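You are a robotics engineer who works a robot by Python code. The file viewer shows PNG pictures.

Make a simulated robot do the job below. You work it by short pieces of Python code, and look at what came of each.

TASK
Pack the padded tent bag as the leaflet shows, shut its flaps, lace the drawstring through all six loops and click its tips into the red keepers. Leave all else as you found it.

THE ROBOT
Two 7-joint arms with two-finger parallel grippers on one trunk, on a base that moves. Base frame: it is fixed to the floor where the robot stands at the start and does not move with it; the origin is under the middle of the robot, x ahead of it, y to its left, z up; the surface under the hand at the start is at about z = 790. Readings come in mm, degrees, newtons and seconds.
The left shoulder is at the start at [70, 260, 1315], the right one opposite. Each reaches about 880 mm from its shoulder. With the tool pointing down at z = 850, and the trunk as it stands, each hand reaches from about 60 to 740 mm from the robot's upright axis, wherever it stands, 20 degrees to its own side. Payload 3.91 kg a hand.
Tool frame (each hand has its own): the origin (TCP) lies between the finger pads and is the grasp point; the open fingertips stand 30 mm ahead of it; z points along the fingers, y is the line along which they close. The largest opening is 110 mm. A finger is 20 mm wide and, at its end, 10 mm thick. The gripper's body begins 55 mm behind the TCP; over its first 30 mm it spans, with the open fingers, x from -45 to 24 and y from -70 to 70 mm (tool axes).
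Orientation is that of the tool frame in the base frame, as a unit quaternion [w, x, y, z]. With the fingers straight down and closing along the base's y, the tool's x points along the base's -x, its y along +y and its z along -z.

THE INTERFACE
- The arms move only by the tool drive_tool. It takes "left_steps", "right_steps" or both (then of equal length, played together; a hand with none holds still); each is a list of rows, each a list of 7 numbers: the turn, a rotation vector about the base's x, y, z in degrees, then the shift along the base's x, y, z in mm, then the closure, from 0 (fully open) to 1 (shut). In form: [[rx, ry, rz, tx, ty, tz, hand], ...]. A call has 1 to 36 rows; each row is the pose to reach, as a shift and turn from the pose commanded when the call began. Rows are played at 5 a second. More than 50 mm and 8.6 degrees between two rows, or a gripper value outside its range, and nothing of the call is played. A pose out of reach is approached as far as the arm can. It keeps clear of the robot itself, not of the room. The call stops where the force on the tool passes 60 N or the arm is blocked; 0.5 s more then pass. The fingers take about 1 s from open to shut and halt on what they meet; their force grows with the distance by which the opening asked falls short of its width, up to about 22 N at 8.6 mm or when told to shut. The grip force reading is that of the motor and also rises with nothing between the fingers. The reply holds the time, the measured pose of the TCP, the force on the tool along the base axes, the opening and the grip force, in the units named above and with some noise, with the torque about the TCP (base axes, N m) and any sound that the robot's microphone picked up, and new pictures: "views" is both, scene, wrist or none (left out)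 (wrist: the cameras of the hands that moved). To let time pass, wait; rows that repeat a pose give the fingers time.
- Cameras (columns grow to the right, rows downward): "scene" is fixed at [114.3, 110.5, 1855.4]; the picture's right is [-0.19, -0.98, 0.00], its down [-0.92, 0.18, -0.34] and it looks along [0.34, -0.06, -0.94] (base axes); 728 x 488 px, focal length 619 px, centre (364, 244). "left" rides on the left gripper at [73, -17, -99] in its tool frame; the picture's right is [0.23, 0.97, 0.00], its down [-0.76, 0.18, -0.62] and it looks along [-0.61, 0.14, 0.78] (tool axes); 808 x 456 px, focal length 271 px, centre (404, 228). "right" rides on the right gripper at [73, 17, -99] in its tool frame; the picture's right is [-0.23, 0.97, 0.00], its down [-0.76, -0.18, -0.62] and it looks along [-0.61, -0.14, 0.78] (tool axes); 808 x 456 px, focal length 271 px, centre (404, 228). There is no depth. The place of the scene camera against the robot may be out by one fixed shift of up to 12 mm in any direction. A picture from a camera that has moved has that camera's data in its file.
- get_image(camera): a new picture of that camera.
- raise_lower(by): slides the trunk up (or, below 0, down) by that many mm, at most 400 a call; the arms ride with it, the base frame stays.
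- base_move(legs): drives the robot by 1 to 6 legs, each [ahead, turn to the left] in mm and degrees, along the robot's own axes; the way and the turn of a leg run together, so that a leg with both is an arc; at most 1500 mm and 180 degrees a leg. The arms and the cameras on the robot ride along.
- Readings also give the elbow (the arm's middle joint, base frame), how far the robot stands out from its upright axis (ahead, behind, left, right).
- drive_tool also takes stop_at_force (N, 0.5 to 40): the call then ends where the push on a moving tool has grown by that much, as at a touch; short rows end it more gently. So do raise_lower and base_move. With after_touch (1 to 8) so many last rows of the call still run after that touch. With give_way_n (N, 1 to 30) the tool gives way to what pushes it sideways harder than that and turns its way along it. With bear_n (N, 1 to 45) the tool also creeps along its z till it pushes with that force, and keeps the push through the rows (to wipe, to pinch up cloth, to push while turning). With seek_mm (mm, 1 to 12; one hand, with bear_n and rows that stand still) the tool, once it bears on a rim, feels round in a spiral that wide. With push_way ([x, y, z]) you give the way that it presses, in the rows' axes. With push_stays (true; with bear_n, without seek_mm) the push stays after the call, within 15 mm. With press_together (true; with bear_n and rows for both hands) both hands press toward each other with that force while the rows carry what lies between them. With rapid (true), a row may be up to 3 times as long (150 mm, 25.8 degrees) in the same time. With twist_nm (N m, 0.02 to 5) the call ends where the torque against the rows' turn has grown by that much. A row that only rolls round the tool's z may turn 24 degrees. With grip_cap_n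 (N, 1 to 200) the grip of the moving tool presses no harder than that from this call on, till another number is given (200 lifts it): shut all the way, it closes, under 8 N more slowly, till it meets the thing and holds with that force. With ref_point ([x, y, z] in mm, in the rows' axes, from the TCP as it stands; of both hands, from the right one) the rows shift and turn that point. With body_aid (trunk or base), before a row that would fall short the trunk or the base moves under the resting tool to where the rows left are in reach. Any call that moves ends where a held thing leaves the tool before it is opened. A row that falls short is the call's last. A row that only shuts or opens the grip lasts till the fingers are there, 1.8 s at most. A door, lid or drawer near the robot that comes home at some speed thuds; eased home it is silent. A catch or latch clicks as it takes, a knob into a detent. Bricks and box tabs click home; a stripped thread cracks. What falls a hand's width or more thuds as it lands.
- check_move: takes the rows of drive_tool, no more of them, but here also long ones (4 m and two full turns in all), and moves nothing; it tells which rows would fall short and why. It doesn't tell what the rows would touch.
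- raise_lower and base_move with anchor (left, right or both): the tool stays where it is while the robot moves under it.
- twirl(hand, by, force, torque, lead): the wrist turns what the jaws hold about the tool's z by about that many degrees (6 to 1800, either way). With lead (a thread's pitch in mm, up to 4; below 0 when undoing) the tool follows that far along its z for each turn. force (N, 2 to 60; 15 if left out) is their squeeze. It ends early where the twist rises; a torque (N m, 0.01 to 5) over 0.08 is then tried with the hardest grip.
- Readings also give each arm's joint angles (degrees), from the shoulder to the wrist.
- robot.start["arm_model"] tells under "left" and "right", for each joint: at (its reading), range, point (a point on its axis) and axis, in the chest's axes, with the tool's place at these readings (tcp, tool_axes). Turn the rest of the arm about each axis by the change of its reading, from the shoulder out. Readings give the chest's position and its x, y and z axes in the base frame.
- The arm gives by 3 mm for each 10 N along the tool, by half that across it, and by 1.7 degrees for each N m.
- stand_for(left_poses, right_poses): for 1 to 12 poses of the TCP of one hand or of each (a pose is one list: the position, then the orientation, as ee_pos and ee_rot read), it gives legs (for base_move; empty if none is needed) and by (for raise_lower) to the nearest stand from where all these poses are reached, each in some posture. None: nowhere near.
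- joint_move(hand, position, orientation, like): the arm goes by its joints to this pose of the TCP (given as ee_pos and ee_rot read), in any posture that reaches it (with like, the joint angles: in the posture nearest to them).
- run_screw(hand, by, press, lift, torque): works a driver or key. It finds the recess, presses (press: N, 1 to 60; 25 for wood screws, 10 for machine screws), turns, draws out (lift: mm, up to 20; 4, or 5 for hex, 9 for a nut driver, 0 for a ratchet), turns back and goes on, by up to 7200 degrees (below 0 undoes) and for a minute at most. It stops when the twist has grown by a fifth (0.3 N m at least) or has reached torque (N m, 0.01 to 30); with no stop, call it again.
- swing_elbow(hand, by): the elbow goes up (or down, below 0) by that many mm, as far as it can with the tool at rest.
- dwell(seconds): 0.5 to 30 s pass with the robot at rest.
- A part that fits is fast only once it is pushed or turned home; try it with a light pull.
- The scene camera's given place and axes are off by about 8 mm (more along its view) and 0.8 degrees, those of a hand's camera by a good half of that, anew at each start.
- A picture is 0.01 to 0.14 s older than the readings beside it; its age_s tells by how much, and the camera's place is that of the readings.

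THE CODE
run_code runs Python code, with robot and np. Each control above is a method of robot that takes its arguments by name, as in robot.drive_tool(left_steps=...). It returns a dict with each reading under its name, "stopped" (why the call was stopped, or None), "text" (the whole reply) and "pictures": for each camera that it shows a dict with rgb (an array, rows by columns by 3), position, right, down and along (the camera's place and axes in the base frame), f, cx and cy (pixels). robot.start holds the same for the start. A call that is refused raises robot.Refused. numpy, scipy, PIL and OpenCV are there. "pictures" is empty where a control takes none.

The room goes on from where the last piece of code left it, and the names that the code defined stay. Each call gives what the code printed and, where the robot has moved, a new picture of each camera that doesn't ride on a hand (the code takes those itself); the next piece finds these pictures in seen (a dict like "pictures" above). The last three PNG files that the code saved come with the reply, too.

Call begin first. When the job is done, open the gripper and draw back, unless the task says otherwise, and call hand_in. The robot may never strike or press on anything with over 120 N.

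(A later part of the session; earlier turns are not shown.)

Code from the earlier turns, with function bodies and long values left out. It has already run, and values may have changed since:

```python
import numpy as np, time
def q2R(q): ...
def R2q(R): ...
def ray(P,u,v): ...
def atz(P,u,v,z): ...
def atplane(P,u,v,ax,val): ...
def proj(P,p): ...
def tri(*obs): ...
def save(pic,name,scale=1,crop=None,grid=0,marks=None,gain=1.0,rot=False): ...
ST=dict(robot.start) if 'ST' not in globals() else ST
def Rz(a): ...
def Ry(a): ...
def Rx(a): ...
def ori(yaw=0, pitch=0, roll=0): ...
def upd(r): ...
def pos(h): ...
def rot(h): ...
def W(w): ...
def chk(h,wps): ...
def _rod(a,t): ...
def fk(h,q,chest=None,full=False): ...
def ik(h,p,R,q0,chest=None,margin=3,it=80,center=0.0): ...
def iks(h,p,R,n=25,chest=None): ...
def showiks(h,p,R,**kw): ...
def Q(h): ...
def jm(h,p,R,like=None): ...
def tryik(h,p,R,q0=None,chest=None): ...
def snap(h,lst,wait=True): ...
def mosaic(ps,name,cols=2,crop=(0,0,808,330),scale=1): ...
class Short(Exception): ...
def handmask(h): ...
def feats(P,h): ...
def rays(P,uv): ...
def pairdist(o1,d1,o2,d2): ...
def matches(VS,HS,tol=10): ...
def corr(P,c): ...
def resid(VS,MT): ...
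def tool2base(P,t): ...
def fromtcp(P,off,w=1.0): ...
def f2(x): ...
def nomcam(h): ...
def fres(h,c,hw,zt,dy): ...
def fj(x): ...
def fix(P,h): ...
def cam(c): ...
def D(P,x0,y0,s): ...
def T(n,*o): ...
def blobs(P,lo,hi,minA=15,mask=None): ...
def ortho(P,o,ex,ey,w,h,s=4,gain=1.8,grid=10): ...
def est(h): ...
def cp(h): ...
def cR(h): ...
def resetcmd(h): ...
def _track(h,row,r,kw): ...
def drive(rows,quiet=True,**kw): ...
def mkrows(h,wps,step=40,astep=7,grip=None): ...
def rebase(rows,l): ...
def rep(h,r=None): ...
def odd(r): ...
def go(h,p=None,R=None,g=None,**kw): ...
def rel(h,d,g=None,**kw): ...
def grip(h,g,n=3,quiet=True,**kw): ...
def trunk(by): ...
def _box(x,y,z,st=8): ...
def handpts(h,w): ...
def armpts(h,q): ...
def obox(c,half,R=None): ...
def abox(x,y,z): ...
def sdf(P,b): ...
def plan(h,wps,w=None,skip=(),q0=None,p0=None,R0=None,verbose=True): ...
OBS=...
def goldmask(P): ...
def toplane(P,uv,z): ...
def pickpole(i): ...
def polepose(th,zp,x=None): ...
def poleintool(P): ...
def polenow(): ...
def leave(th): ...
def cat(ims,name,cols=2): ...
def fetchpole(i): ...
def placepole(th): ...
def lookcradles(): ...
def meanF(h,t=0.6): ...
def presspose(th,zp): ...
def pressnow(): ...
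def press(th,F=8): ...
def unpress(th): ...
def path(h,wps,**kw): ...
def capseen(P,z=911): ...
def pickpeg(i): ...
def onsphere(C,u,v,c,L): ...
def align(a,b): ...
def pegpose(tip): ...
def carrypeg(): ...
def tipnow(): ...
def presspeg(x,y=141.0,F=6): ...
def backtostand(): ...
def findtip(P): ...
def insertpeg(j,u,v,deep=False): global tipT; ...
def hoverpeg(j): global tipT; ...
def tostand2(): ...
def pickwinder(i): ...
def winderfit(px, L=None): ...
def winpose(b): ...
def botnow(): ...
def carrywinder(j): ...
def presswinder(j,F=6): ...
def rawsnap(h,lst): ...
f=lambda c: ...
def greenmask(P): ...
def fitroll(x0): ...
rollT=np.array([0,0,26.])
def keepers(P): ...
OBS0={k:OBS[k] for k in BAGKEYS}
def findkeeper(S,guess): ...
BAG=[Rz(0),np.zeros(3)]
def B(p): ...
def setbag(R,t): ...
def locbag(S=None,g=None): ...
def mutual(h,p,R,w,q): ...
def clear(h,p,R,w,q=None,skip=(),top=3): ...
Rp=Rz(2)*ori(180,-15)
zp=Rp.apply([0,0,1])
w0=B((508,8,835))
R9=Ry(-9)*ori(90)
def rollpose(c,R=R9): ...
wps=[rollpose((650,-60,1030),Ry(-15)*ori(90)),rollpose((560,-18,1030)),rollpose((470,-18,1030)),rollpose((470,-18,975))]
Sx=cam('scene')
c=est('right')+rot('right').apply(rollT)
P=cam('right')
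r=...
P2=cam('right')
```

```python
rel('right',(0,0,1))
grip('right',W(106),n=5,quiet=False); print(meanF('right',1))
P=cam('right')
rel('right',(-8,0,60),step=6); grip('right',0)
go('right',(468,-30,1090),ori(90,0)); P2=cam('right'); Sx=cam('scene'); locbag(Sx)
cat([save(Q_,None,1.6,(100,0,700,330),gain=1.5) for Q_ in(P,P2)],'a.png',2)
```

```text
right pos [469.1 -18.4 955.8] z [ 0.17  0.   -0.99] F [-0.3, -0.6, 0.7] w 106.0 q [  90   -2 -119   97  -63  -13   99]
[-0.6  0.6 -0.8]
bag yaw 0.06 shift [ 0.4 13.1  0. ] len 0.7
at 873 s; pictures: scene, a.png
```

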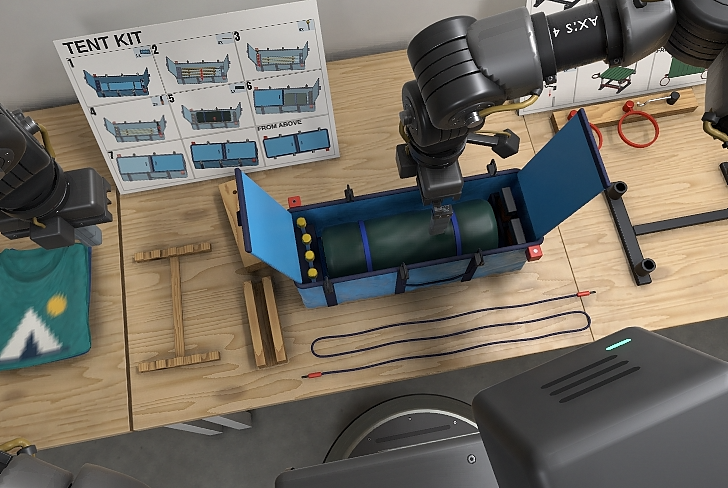

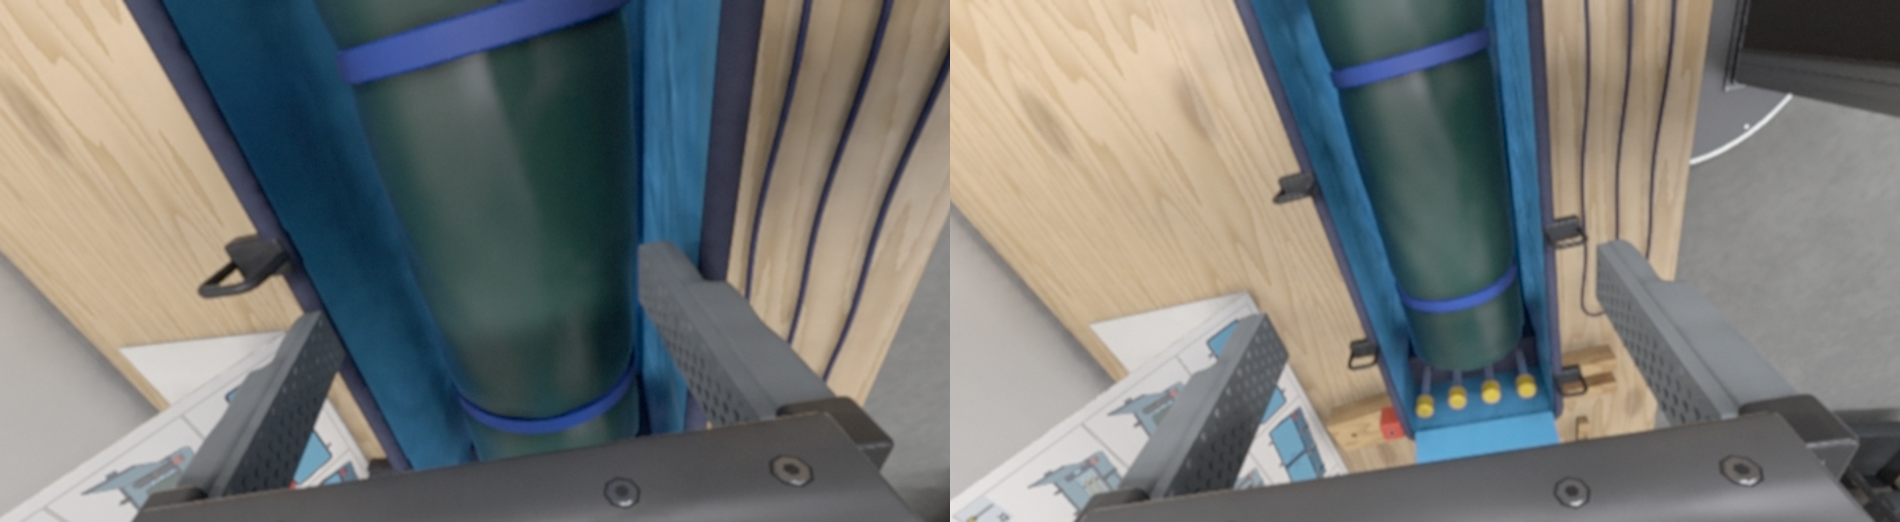

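```python
for y in (85,-18,-120):
    go('right',(468,y,975),ori(90),g=W(1),hold=2)
    r=rel('right',(0,0,-40),step=1.5,stop_at_force=5,quiet=True); print(y,est('right')[2]-30)
    rel('right',(0,0,30))
go('right',(468,-80,1050),ori(90),g=0); P=cam('right')
go('right',(468,-100,1050),ori(180)); P2=cam('right')
cat([save(Q_,None,1.6,(100,0,700,330),gain=1.8) for Q_ in(P,P2)],'a.png',2)
```

```text
right pos [468.3  84.7 945.9] z [-0.01 -0.01 -1.  ] F [0.5, 0.0, 1.3] w 0.2 q [  88  -18 -119   71  -63    6   91]
   > stopped in row 22 (right hand): the force on the tool changed by as much as was asked; the commanded pose now lies on the row's line, as far along as the tool got
85 915.7458094098724
right pos [468.2 -16.5 946. ] z [-0. -0. -1.] F [0.2, 0.0, 0.5] w 0.2 q [  88   -1 -118   90  -63   -2   91]
   > stopped in row 23 (right hand): the force on the tool changed by as much as was asked; the commanded pose now lies on the row's line, as far along as the tool got
-18 915.5761590954104
right pos [ 468.3 -120.5  946.2] z [ 0. -0. -1.] F [0.6, 0.0, 0.2] w 0.2 q [  90   13 -120  101  -61   -6   87]
   > stopped in row 22 (right hand): the force on the tool changed by as much as was asked; the commanded pose now lies on the row's line, as far along as the tool got
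-120 915.7105556372454
at 899 s; pictures: scene, a.png
```

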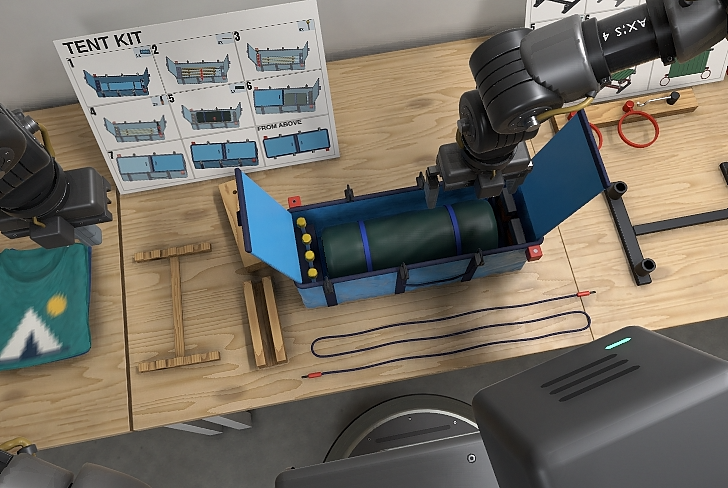

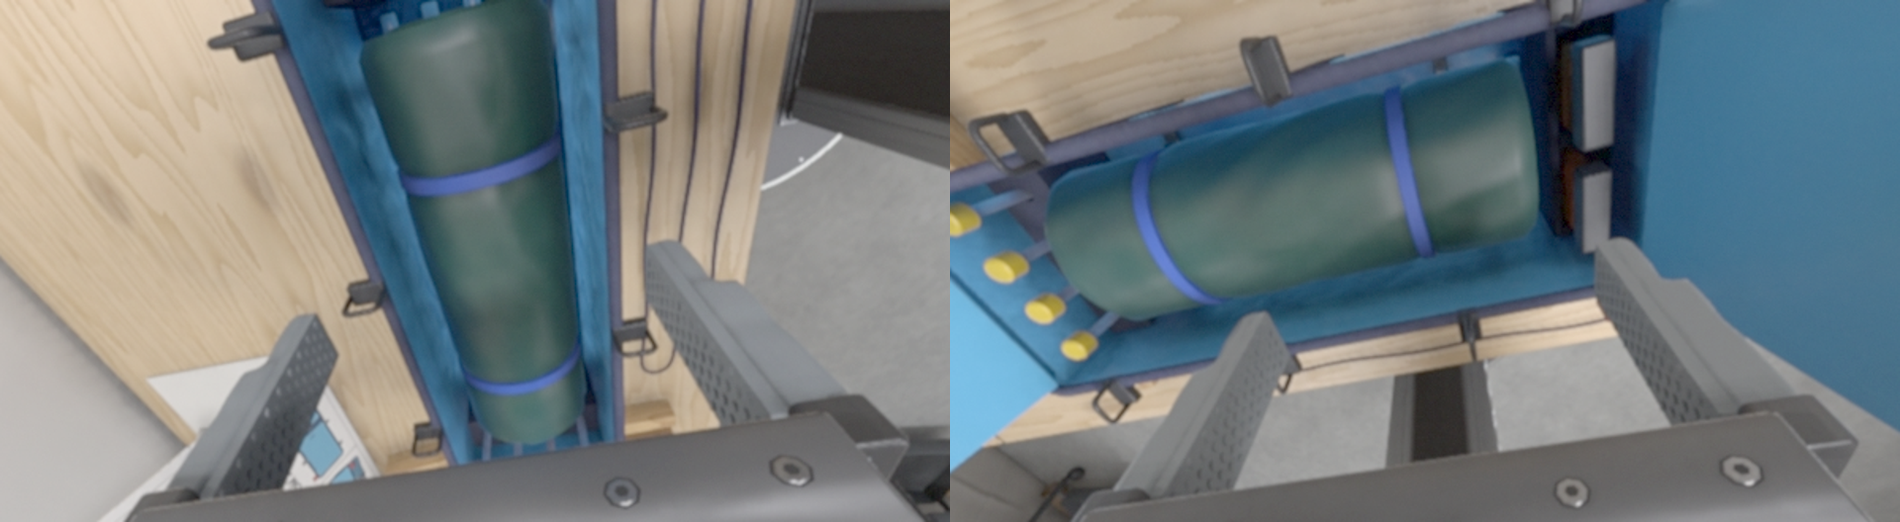

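```python
path('right',[((460,-120,1175),ori(180)),((450,-430,1175),ori(180))])
wps=[((467,400,1130),ori(-135,15)),((467,330,1100),ori(-90,45))]
plan('left',wps,w=60); path('left',[(wps[0][0],wps[0][1],W(70)),wps[1]]); FA=cam('left')
go('left',(467,290,1150),ori(-90,15)); FB=cam('left')
go('left',(420,320,1080),ori(-70,45)); FC=cam('left')
cat([save(Q_,None,2,(200,0,620,300),grid=20,gain=1.6) for Q_ in(FA,FB,FC)],'a.png',2)
```

```text
[ 467.  400. 1130.] ikerr 0.0 [ 117   53 -125  101  -74   28    0] [(126.3, 'finger', 'tabL'), (133.1, 'finger', 'flapL'), (153.7, 'body', 'flapL')]
[ 467.  330. 1100.] ikerr 0.0 [  97   68 -111  106  -45   33   46] [(67.5, 'finger', 'tabL'), (78.0, 'finger', 'flapL'), (128.2, 'body', 'flapL')]
at 910 s; pictures: scene, a.png
```

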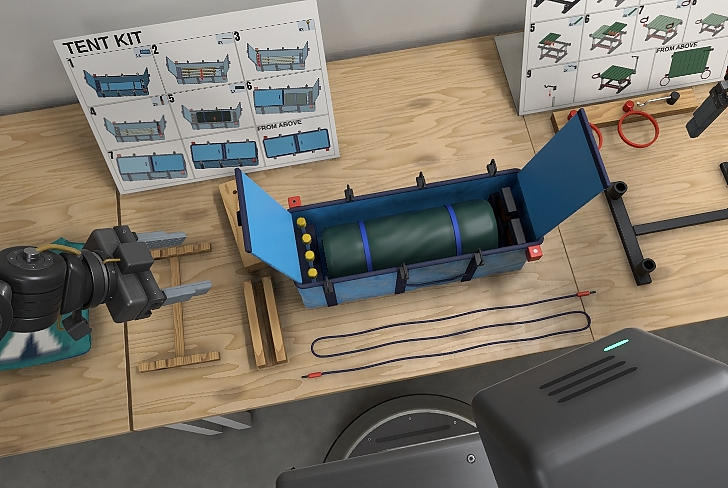

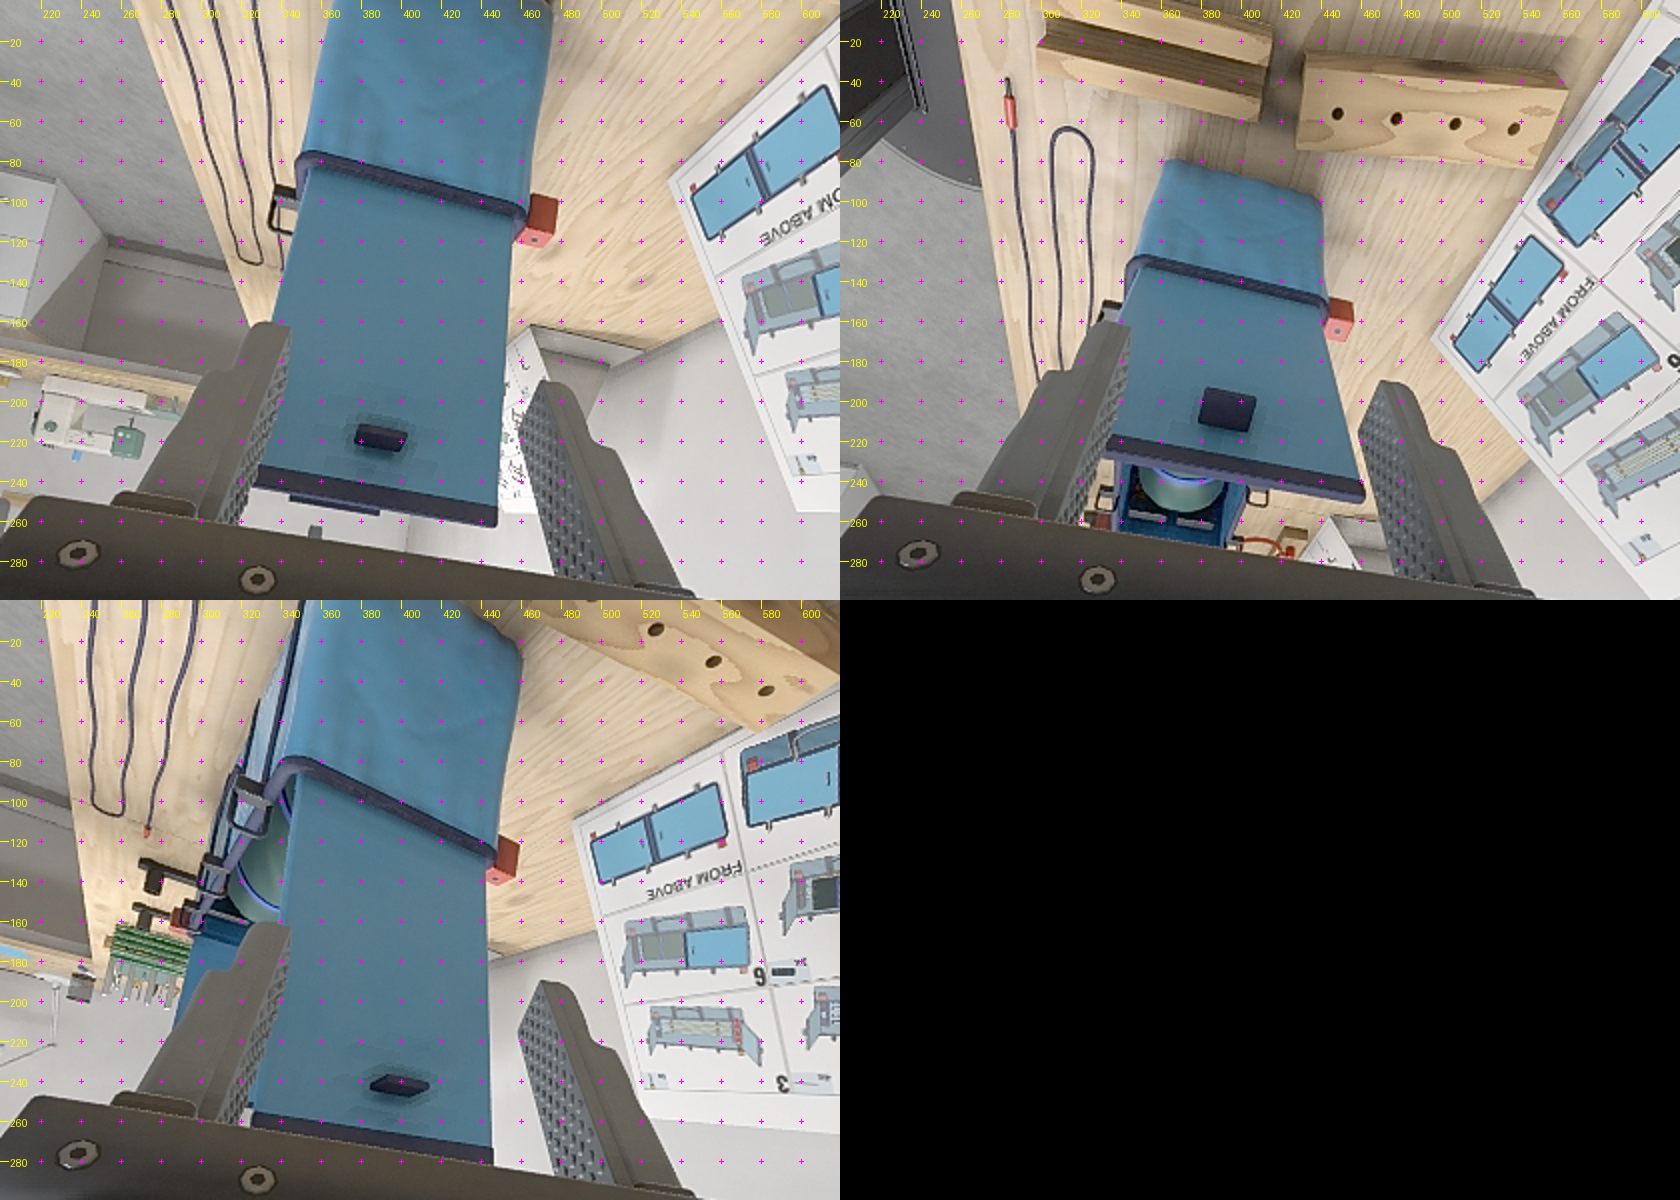

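```python
fa=D(FA,200,0,2); fb=D(FB,200-420,0,2); fc=D(FC,200,-300,2)
T('tab outer near',fa(358,426),fb(1204,389)); T('tab outer far',fa(406,434),fb(1256,397))
T('tab root near',fa(355,443),fb(1198,424)); T('tab root far',fa(402,452),fb(1251,433))
T('top far',fa(496,526),fb(1364,499)); T('band far',fa(497,505),fb(1362,482),fc(493,1146)); T('band near',fa(259,464),fb(1108,434),fc(252,1110))
T('hinge near',fa(311,168),fb(1141,268),fc(302,772)); T('hinge far',fa(513,218),fb(1317,311),fc(486,860))
T('keeper',fa(535,238),fb(1337,331),fc(496,878))
```

```text
tab outer near [ 457.3  232.5 1081.5] [0.1, 0.1]
tab outer far [ 478.   233.7 1081.2] [0.4, 0.4]
tab root near [ 458.   216.8 1086.7] [0.1, 0.1]
tab root far [ 479.9  217.9 1087. ] [0.5, 0.5]
top far [ 526.8  222.  1112.7] [0.2, 0.2]
band far [ 526.7  220.8 1103.6] [0.8, 0.6, 0.3]
band near [ 417.4  212.3 1102. ] [1.5, 7.5, 7.7]
hinge near [410.3 176.5 937.4] [0.7, 0.3, 0.6]
hinge far [526.6 175.2 936.8] [1.1, 0.6, 0.8]
keeper [544.8 163.  937.6] [0.6, 0.1, 0.5]
at 910 s; pictures: none, as the robot has not moved
```

```python
def flappose(side,a,hinge,rel_,dr=0,dn=0,x=468.3):
    # a: opening angle (0 shut); side +1 left flap, -1 right flap; rel_: lag of the tool behind the flap's normal
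    u=np.array([0,-side*np.cos(np.radians(a)),np.sin(np.radians(a))]); n=np.array([0,side*np.sin(np.radians(a)),np.cos(np.radians(a))])
    g=np.array([x,hinge[0],hinge[1]])+(160.3+dr)*u+(14.5+dn)*n
    R=ori(-90*side,a-rel_); return g-26*R.apply([0,0,1]),R
HL=(171.5,930.5)
print(flappose(1,105.3,HL,30)[0]+26*flappose(1,105.3,HL,30)[1].apply([0,0,1]))
relf=lambda a: 30*a/105-10*(1-a/105)
wps=[flappose(1,105.3,HL,30,dn=40),flappose(1,105.3,HL,30)]+[flappose(1,a,HL,relf(a)) for a in(90,70,50,30,10,0)]
plan('left',wps,w=34,skip=['tabL','flapL'])
path('left',[(*wps[0],W(36))],step=20)
go('left',*flappose(1,105.3,HL,30,dn=12),step=6); P=cam('left')
r=go('left',*wps[1],step=2,stop_at_force=2); P2=cam('left')
cat([save(Q_,None,4,(330,130,500,270),gain=1.8,marks=[cp('left')+cR('left').apply((0,0,26))]) for Q_ in(P,P2)],'a.png',2)
```

```text
[ 468.3         227.78493248 1081.29239495]
[ 468.  292. 1077.] ikerr 0.0 [  80   66 -114   97   -5   53   54] [(158.2, 'finger', 'wallL'), (160.9, 'finger', 'keepL'), (161.9, 'finger', 'wallF')]
[ 468.  253. 1088.] ikerr 0.0 [  80   65 -112  102   -5   47   56] [(148.9, 'finger', 'wallL'), (151.6, 'finger', 'N1'), (151.6, 'finger', 'keepL')]
[ 468.  210. 1101.] ikerr 0.0 [  87   61 -113  110  -14   33   59] [(139.9, 'finger', 'N1'), (148.7, 'finger', 'wallL'), (151.3, 'finger', 'keepL')]
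[ 468.  151. 1102.] ikerr 0.0 [  93   52 -113  116  -23   18   67] [(125.8, 'finger', 'N1'), (138.7, 'finger', 'F1'), (147.2, 'finger', 'wallF')]
[ 468.   97. 1082.] ikerr 0.0 [  96   39 -114  116  -30    6   76] [(104.3, 'finger', 'F1'), (113.2, 'finger', 'N1'), (125.2, 'finger', 'wallF')]
[ 468.   52. 1046.] ikerr 0.0 [  97   24 -115  112  -38    0   85] [(71.6, 'finger', 'F1'), (76.0, 'finger', 'N2'), (88.9, 'finger', 'wallF')]
[468.  23. 998.] ikerr 0.0 [  95   11 -119  104  -46   -2   91] [(35.0, 'finger', 'N2'), (46.7, 'finger', 'wallF'), (47.3, 'finger', 'wallN')]
[468.  16. 971.] ikerr 0.0 [  94    4 -121   98  -49   -1   93] [(32.0, 'finger', 'N2'), (32.9, 'finger', 'wallF'), (33.8, 'finger', 'wallN')]
at 915 s; pictures: scene, a.png
```

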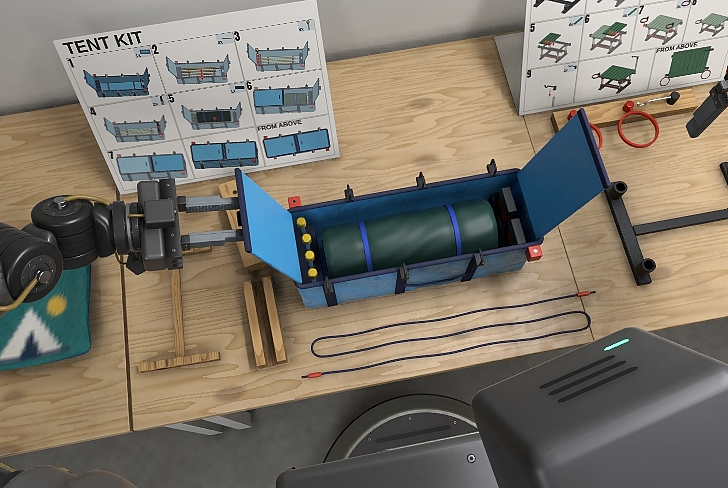

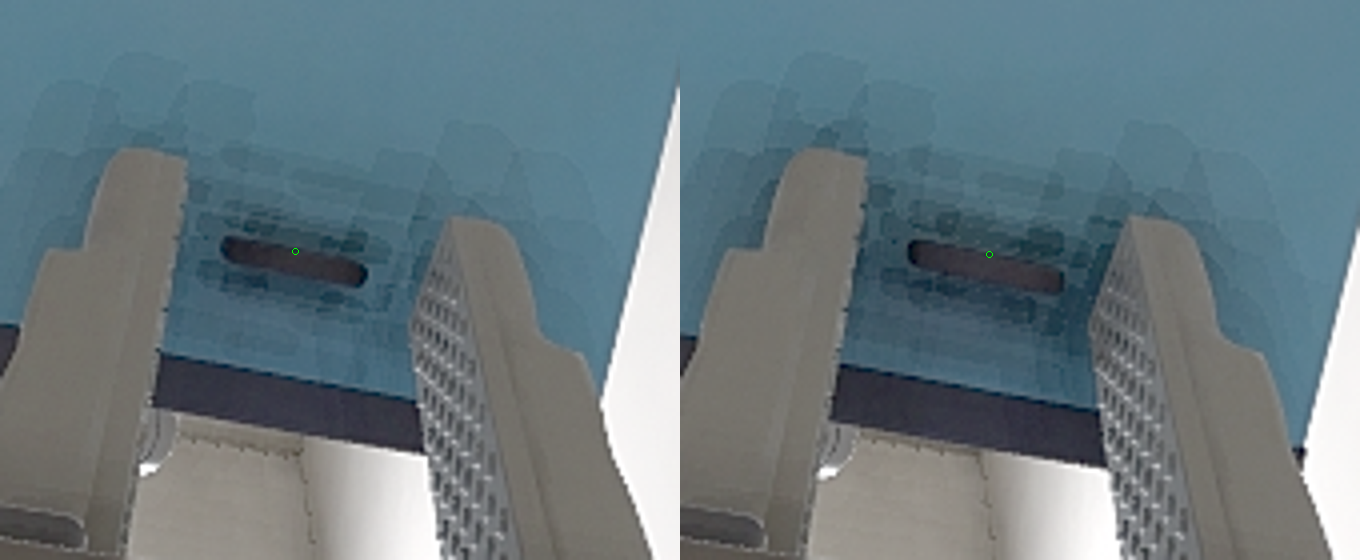

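```python
print(grip('left',1,n=6,grip_cap_n=10),meanF('left'))
def swing(h,side,hinge,angs,dr=0,x=468.3,a0=105.3):
    prev=a0
    for a in angs:
        r=path(h,[flappose(side,t,hinge,relf(t),dr,x=x) for t in np.linspace(prev,a,max(2,int(abs(prev-a)/2)+1))[1:]],step=8,astep=3,stop_at_force=7,check=False); prev=a
        F=meanF(h); u=np.array([0,-side*np.cos(np.radians(a)),np.sin(np.radians(a))]); n=np.array([0,side*np.sin(np.radians(a)),np.cos(np.radians(a))])
        print(a,'Fr',round(F@u,1),'Fn',round(F@n,1),'Fx',F[0],'w',ST[h+'_width'],'dr',round(dr,1))
        if r['stopped']: break
        if abs(F@u)>1.2: dr+=0.3*(F@u)
    return dr
dr=swing('left',1,HL,[97,88,78,66,54,42,30,18,8])
P=cam('left'); save(P,'a.png',2,(150,0,700,330),gain=1.6)
```

```text
21.8 [ 2.5 -0.7  1.7]
97 Fr 1.6 Fn -0.2 Fx 3.0 w 21.8 dr 0
88 Fr -2.2 Fn 0.0 Fx 0.9 w 21.4 dr 0.5
78 Fr -2.6 Fn 0.4 Fx -1.1 w 21.5 dr -0.2
66 Fr 0.4 Fn -0.0 Fx -0.2 w 21.5 dr -1.0
54 Fr 0.4 Fn -0.2 Fx -0.9 w 21.5 dr -1.0
42 Fr -2.1 Fn 0.3 Fx -0.2 w 21.5 dr -1.0
30 Fr 0.4 Fn -0.2 Fx -0.5 w 21.5 dr -1.6
18 Fr 1.8 Fn 0.5 Fx 1.7 w 21.5 dr -1.6
8 Fr 1.1 Fn 0.6 Fx 3.3 w 21.5 dr -1.1
at 940 s; pictures: scene, a.png
```

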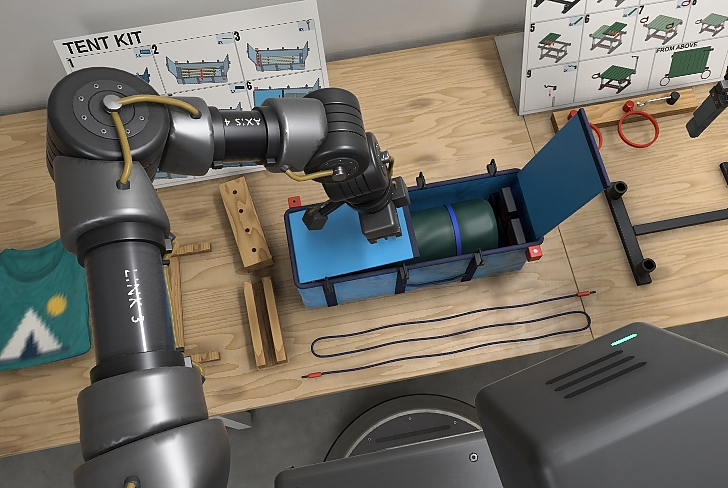

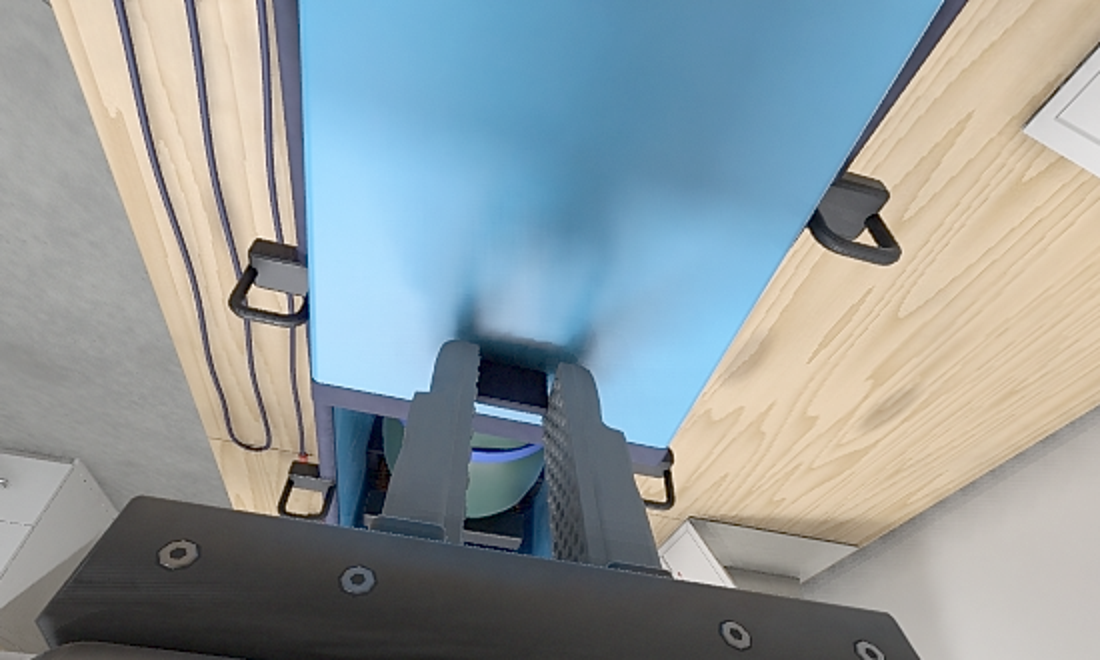

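```python
r=path('left',[flappose(1,t,HL,relf(max(t,0)),dr,x=468.8) for t in np.arange(7.6,-4,-0.4)],step=8,stop_at_force=4,check=False)
print(meanF('left'),est('left')+rot('left').apply((0,0,26)))
grip('left',W(36),n=4,grip_cap_n=200,quiet=False)
P=cam('left')
rel('left',(0,0,50),step=10); P2=cam('left')
cat([save(Q_,None,1.6,(150,0,700,330),gain=1.4) for Q_ in(P,P2)],'a.png',2)
```

```text
left pos [467.8  16.5 970. ] z [-0.   -0.17 -0.99] F [0.3, 0.3, 0.2] w 21.6 q [  91    5 -119   97  -52   -3   91]
   > stopped in row 22 (left hand): the force on the tool changed by as much as was asked; the commanded pose now lies on the row's line, as far along as the tool got
[-0.2 -0.3 -1.1] [467.59336716  12.32454916 945.36010769]
left pos [468.2  16.3 969.8] z [-0.01 -0.17 -0.99] F [0.1, -0.4, 0.0] w 36.6 q [  91    5 -119   97  -52   -2   91]
at 948 s; pictures: scene, a.png
```

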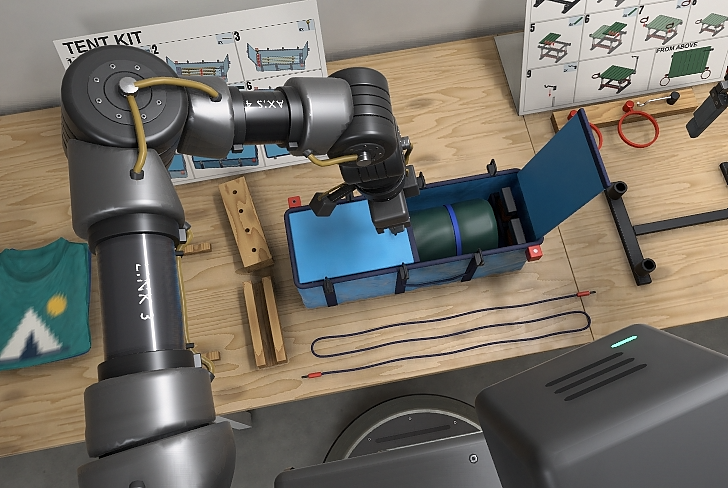

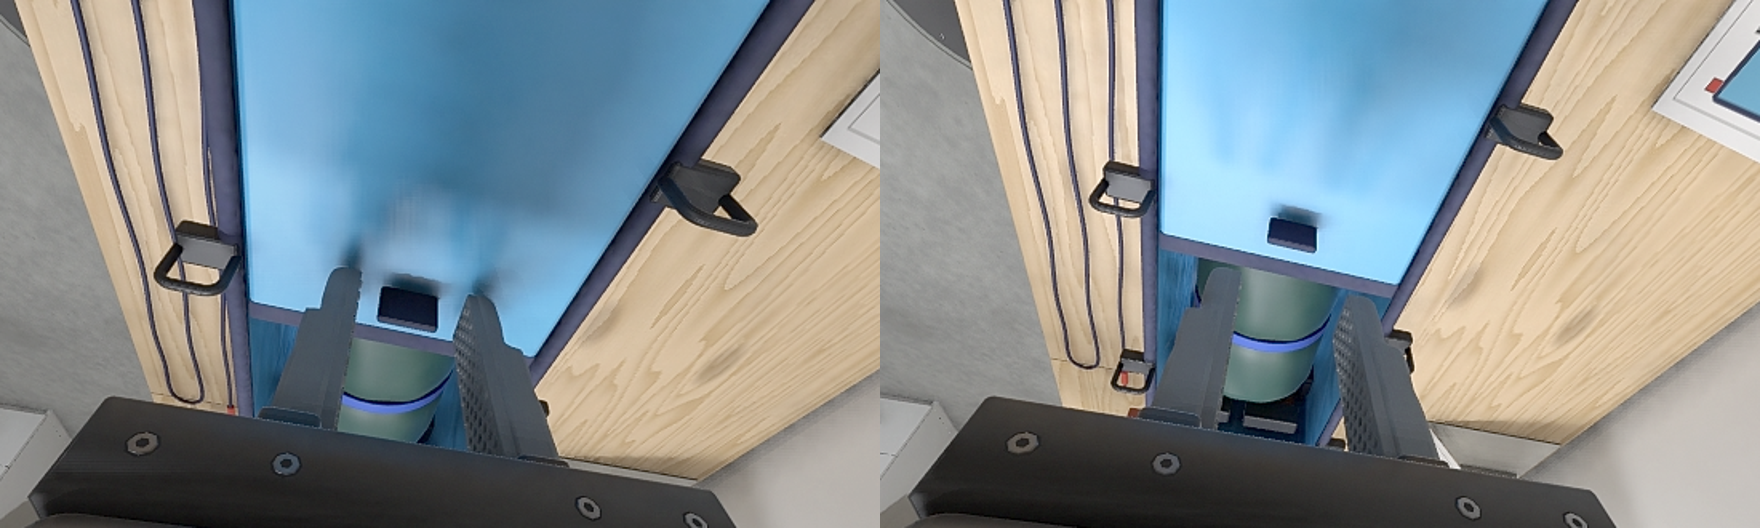

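```python
path('left',[((467,100,1060),ori(-90,10)),((450,380,1080),ori(-135,0))])
for k in('flapL','tabL'): OBS0.pop(k); OBS.pop(k)
OBS0['lidL']=abox((408,527),(-31,156),(926,933)); OBS0['tabL']=abox((457,479),(-4,1),(930,951)); setbag(*BAG)
HR=(-207.5,930.5)
wps=[((460,-430,1150),ori(135,20)),flappose(-1,105.3,HR,30,dn=60)]
plan('right',wps+[flappose(-1,105.3,HR,30)]+[flappose(-1,a,HR,relf(a)) for a in(90,70,50,30,10,0)],w=36,skip=['tabR','flapR'])
path('right',[(*wps[0],W(36)),wps[1]],step=25); P0=cam('right')
go('right',*flappose(-1,105.3,HR,30,dn=14,dr=1),step=6); P=cam('right')
tabp=flappose(-1,105.3,HR,30,dr=1.6); tabp=tabp[0]+26*tabp[1].apply((0,0,1))
cat([save(Q_,None,4,(320,110,500,270),gain=1.8,marks=[tabp]) for Q_ in(P0,P)],'a.png',2)
```

```text
[ 460. -430. 1150.] ikerr 0.0 [ 122   53 -133   95  -74   37   -9] [(268.4, 'finger', 'kit'), (269.2, 'finger', 'wallR'), (276.2, 'finger', 'keepR')]
[ 468. -347. 1072.] ikerr 0.0 [ 68  69 -97  89 -22  61  42] [(154.9, 'cam', 'kit'), (165.8, 'finger', 'wallR'), (169.7, 'finger', 'keepR')]
[ 468. -289. 1088.] ikerr 0.0 [ 67  67 -93  97 -19  52  48] [(148.6, 'finger', 'wallR'), (151.3, 'finger', 'F3'), (152.0, 'finger', 'keepR')]
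[ 468. -246. 1101.] ikerr 0.0 [ 74  65 -94 106 -27  37  52] [(139.5, 'finger', 'F3'), (148.7, 'finger', 'wallR'), (151.4, 'finger', 'keepR')]
[ 468. -187. 1102.] ikerr 0.0 [ 80  57 -94 113 -36  20  60] [(125.4, 'finger', 'F3'), (138.3, 'finger', 'N3'), (147.0, 'finger', 'wallF')]
[ 468. -133. 1082.] ikerr 0.0 [ 84  46 -96 115 -44   7  69] [(104.2, 'finger', 'N3'), (112.6, 'finger', 'F3'), (124.8, 'finger', 'F2')]
[ 468.  -88. 1046.] ikerr 0.0 [  86   32 -100  112  -52   -2   77] [(71.8, 'finger', 'N3'), (75.1, 'finger', 'F2'), (88.6, 'finger', 'wallF')]
[468. -59. 998.] ikerr 0.0 [  85   19 -105  104  -59   -7   83] [(33.3, 'finger', 'F2'), (45.2, 'finger', 'lidL'), (46.1, 'finger', 'wallF')]
[468. -52. 971.] ikerr 0.0 [  84   13 -107   99  -62   -8   84] [(21.1, 'finger', 'lidL'), (30.1, 'finger', 'F2'), (32.0, 'finger', 'wallF')]
at 958 s; pictures: scene, a.png
```

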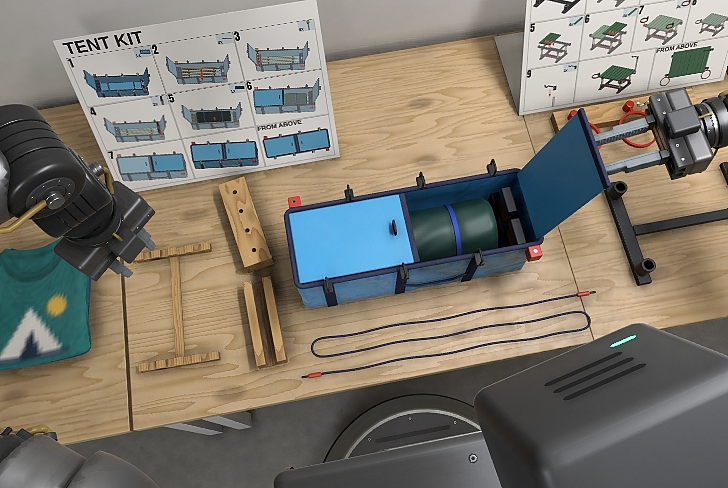

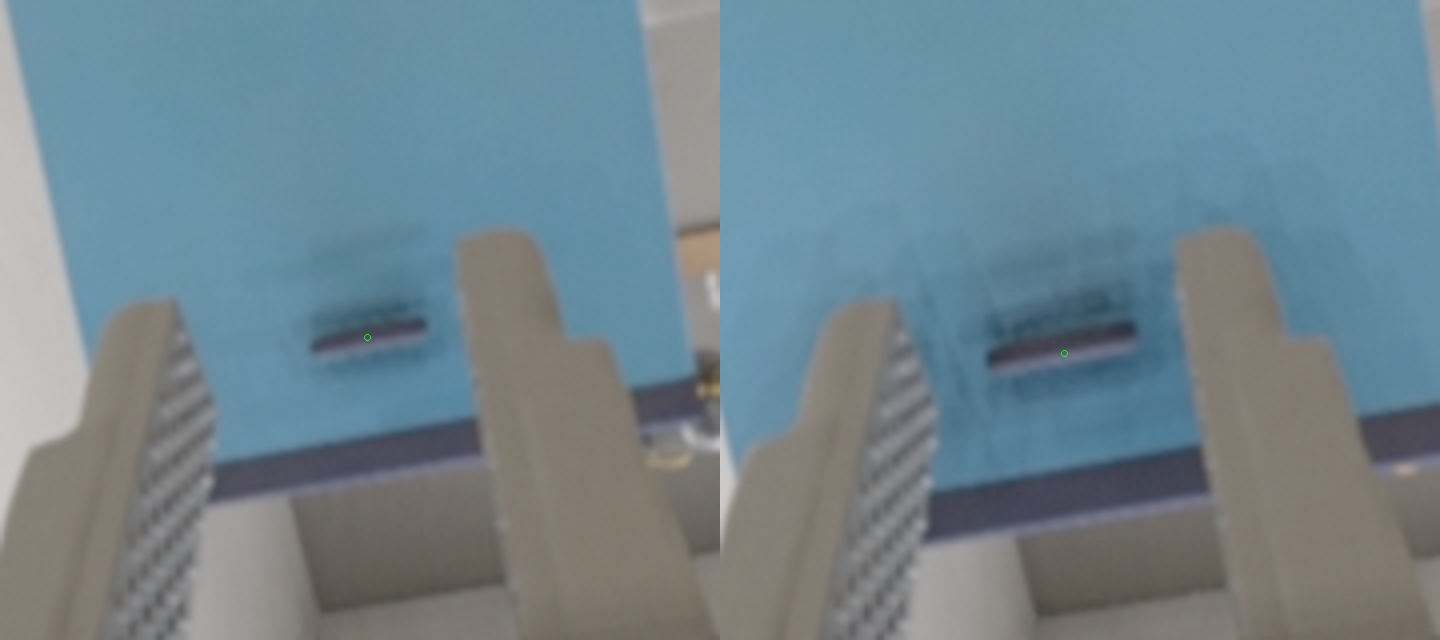

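```python
r=go('right',*flappose(-1,105.3,HR,30),step=2,stop_at_force=2)
w=grip('right',1,n=6,grip_cap_n=10); print(w,meanF('right'))
assert 18<w<25
dr=swing('right',-1,HR,[97,88,78,66,54,42,30,18,8])
r=path('right',[flappose(-1,t,HR,relf(max(t,0)),dr,x=468.3) for t in np.arange(7.6,-4,-0.4)],step=8,stop_at_force=4,check=False)
print(meanF('right'),est('right')+rot('right').apply((0,0,26)))
P=cam('right'); save(P,'a.png',2,(150,0,700,330),gain=1.4)
```

```text
21.6 [-1.3  1.1  0. ]
97 Fr -5.7 Fn -0.5 Fx -0.4 w 21.7 dr 0
88 Fr 1.7 Fn 0.5 Fx 1.7 w 21.7 dr -1.7
78 Fr 0.9 Fn -0.0 Fx 2.0 w 21.7 dr -1.2
66 Fr 0.4 Fn 1.0 Fx 2.1 w 21.7 dr -1.2
54 Fr -1.3 Fn 0.6 Fx 1.4 w 21.5 dr -1.2
42 Fr -1.7 Fn 0.1 Fx 0.6 w 21.5 dr -1.6
30 Fr -1.6 Fn -0.1 Fx 0.8 w 21.5 dr -2.1
18 Fr -0.2 Fn 1.1 Fx 0.5 w 21.5 dr -2.6
8 Fr -0.4 Fn -0.4 Fx -0.9 w 21.4 dr -2.6
right pos [469.1 -53.  969.4] z [ 0.    0.16 -0.99] F [-0.6, -0.9, 0.9] w 21.6 q [  84   13 -107   99  -64   -8   85]
   > stopped in row 25 (right hand): the force on the tool changed by as much as was asked; the commanded pose now lies on the row's line, as far along as the tool got
[ 1.4 -0.9  0.5] [467.76954765 -49.36890624 942.73602549]
at 991 s; pictures: scene, a.png
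```

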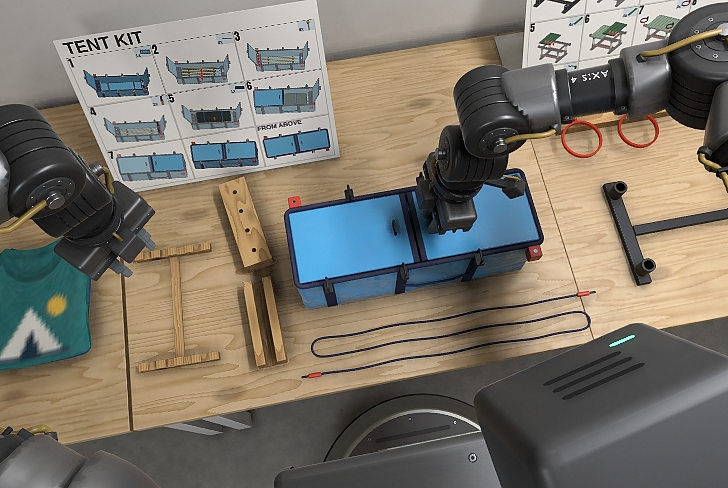

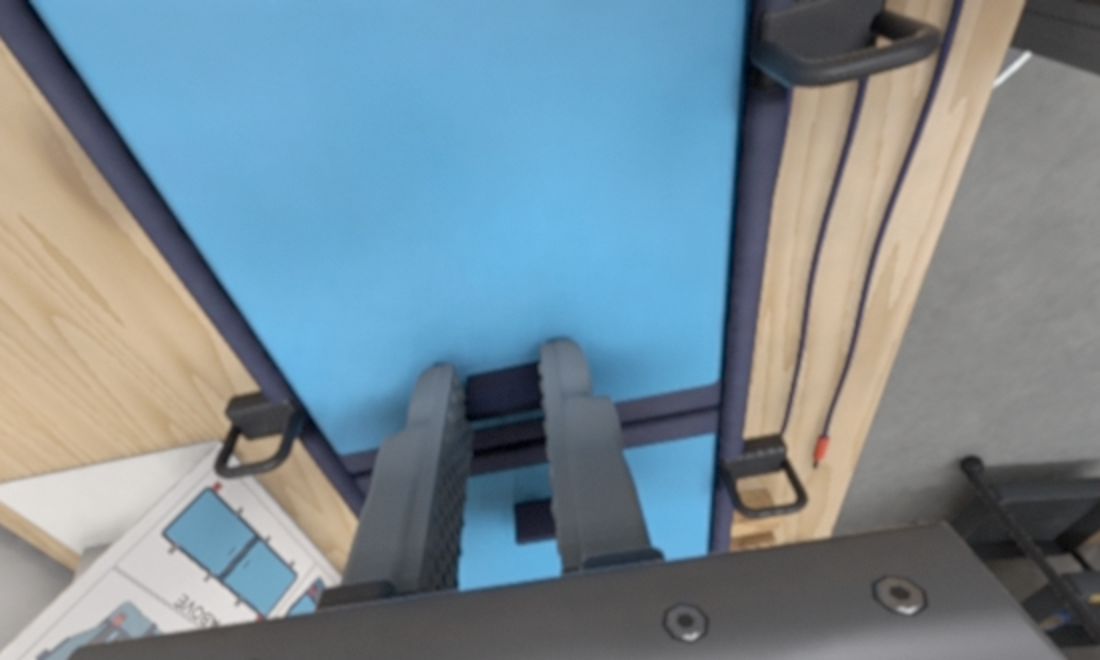

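```python
grip('right',W(36),n=4,grip_cap_n=200); rel('right',(0,0,60),step=12)
path('right',[((460,-200,1080),ori(135)),((430,-400,1080),ori(180))])
for k in('flapR','tabR'): OBS0.pop(k); OBS.pop(k)
OBS0['lidR']=abox((408,527),(-218,-31),(926,933)); OBS0['tabR']=abox((457,479),(-63,-58),(930,951))
locbag()
YV=[]
for p,R in [((400,200,1000),ori(-90,40)),((535,160,1000),ori(-90,40)),((535,40,1000),ori(-90,40)),((400,60,1000),ori(-90,40)),((400,-60,1000),ori(-90,40)),((520,-80,1000),ori(-90,40))]:
    go('left',p,R,g=W(90)); YV.append(cam('left'))
mosaic(YV,'a.png',crop=(100,0,700,300),scale=1.5)
```

```text
bag yaw 0.19 shift [ 0.  13.3  0. ] len 1.3
at 1006 s; pictures: scene, a.png
```

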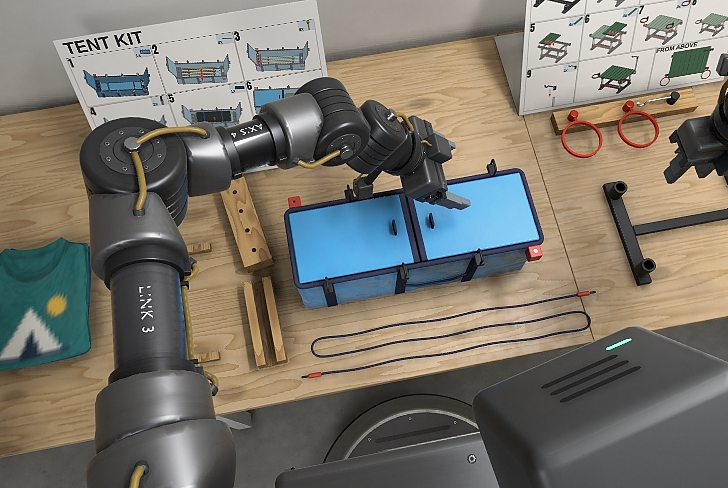

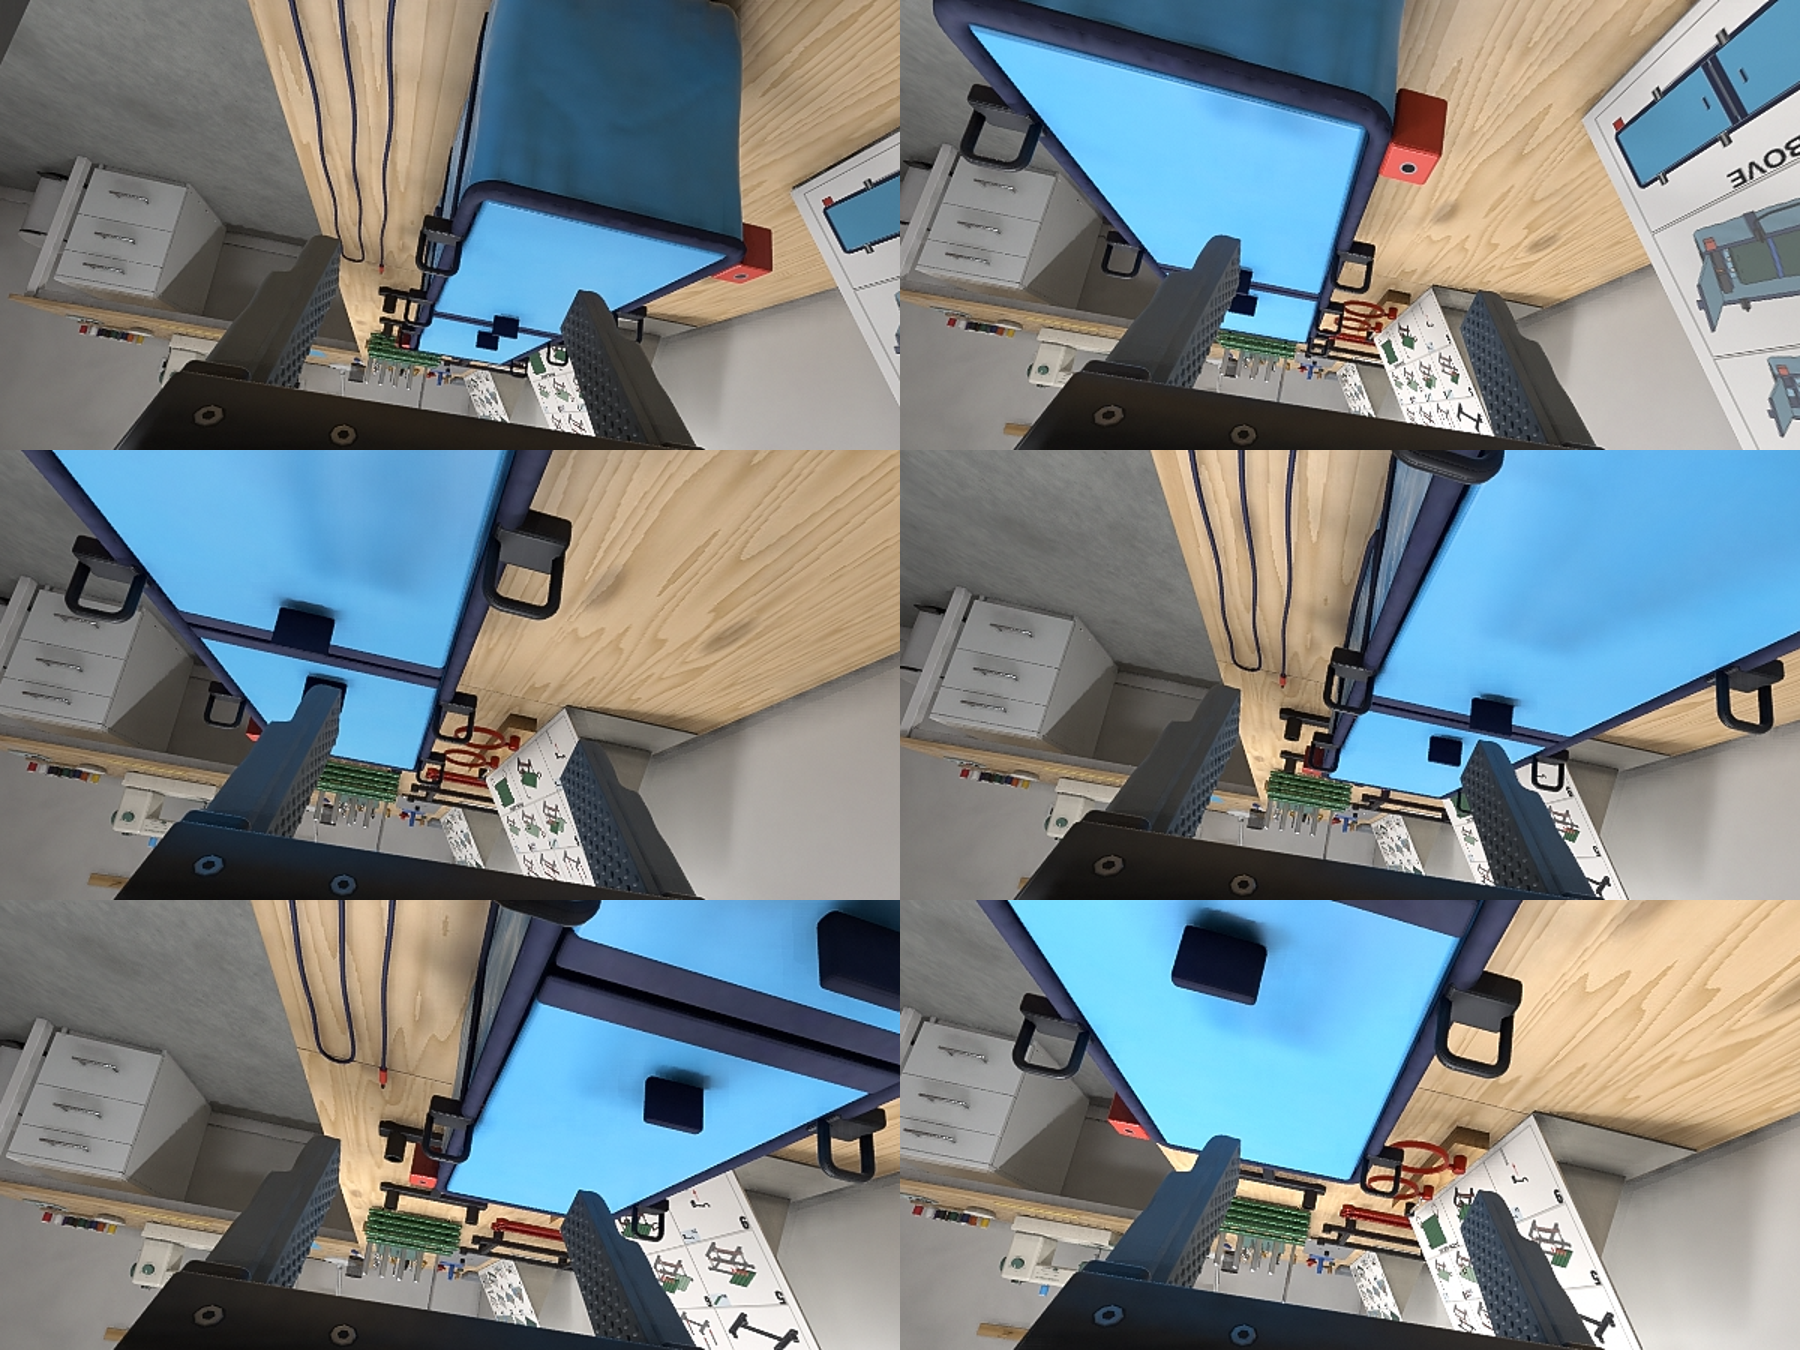

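```python
LY=dict(N1=132,N2=11.7,N3=-108,F1=71.5,F2=-48,F3=-168)
def lo(k,i):
    xr=(375,420) if k[0]=='N' else (516,561)
    return ortho(YV[i],(0,LY[k],0),(1,0,0),(0,0,-1),xr,(-965,-915),s=7,gain=2.2,grid=5)
cat([lo('N1',0),lo('N2',3),lo('N3',4),lo('F1',2),lo('F2',5),lo('F3',5),lo('N1',1),lo('N2',2),lo('N3',5),lo('F1',1),lo('F2',2),lo('F3',4)],'a.png',6)
```

```text
at 1006 s; pictures: a.png
```

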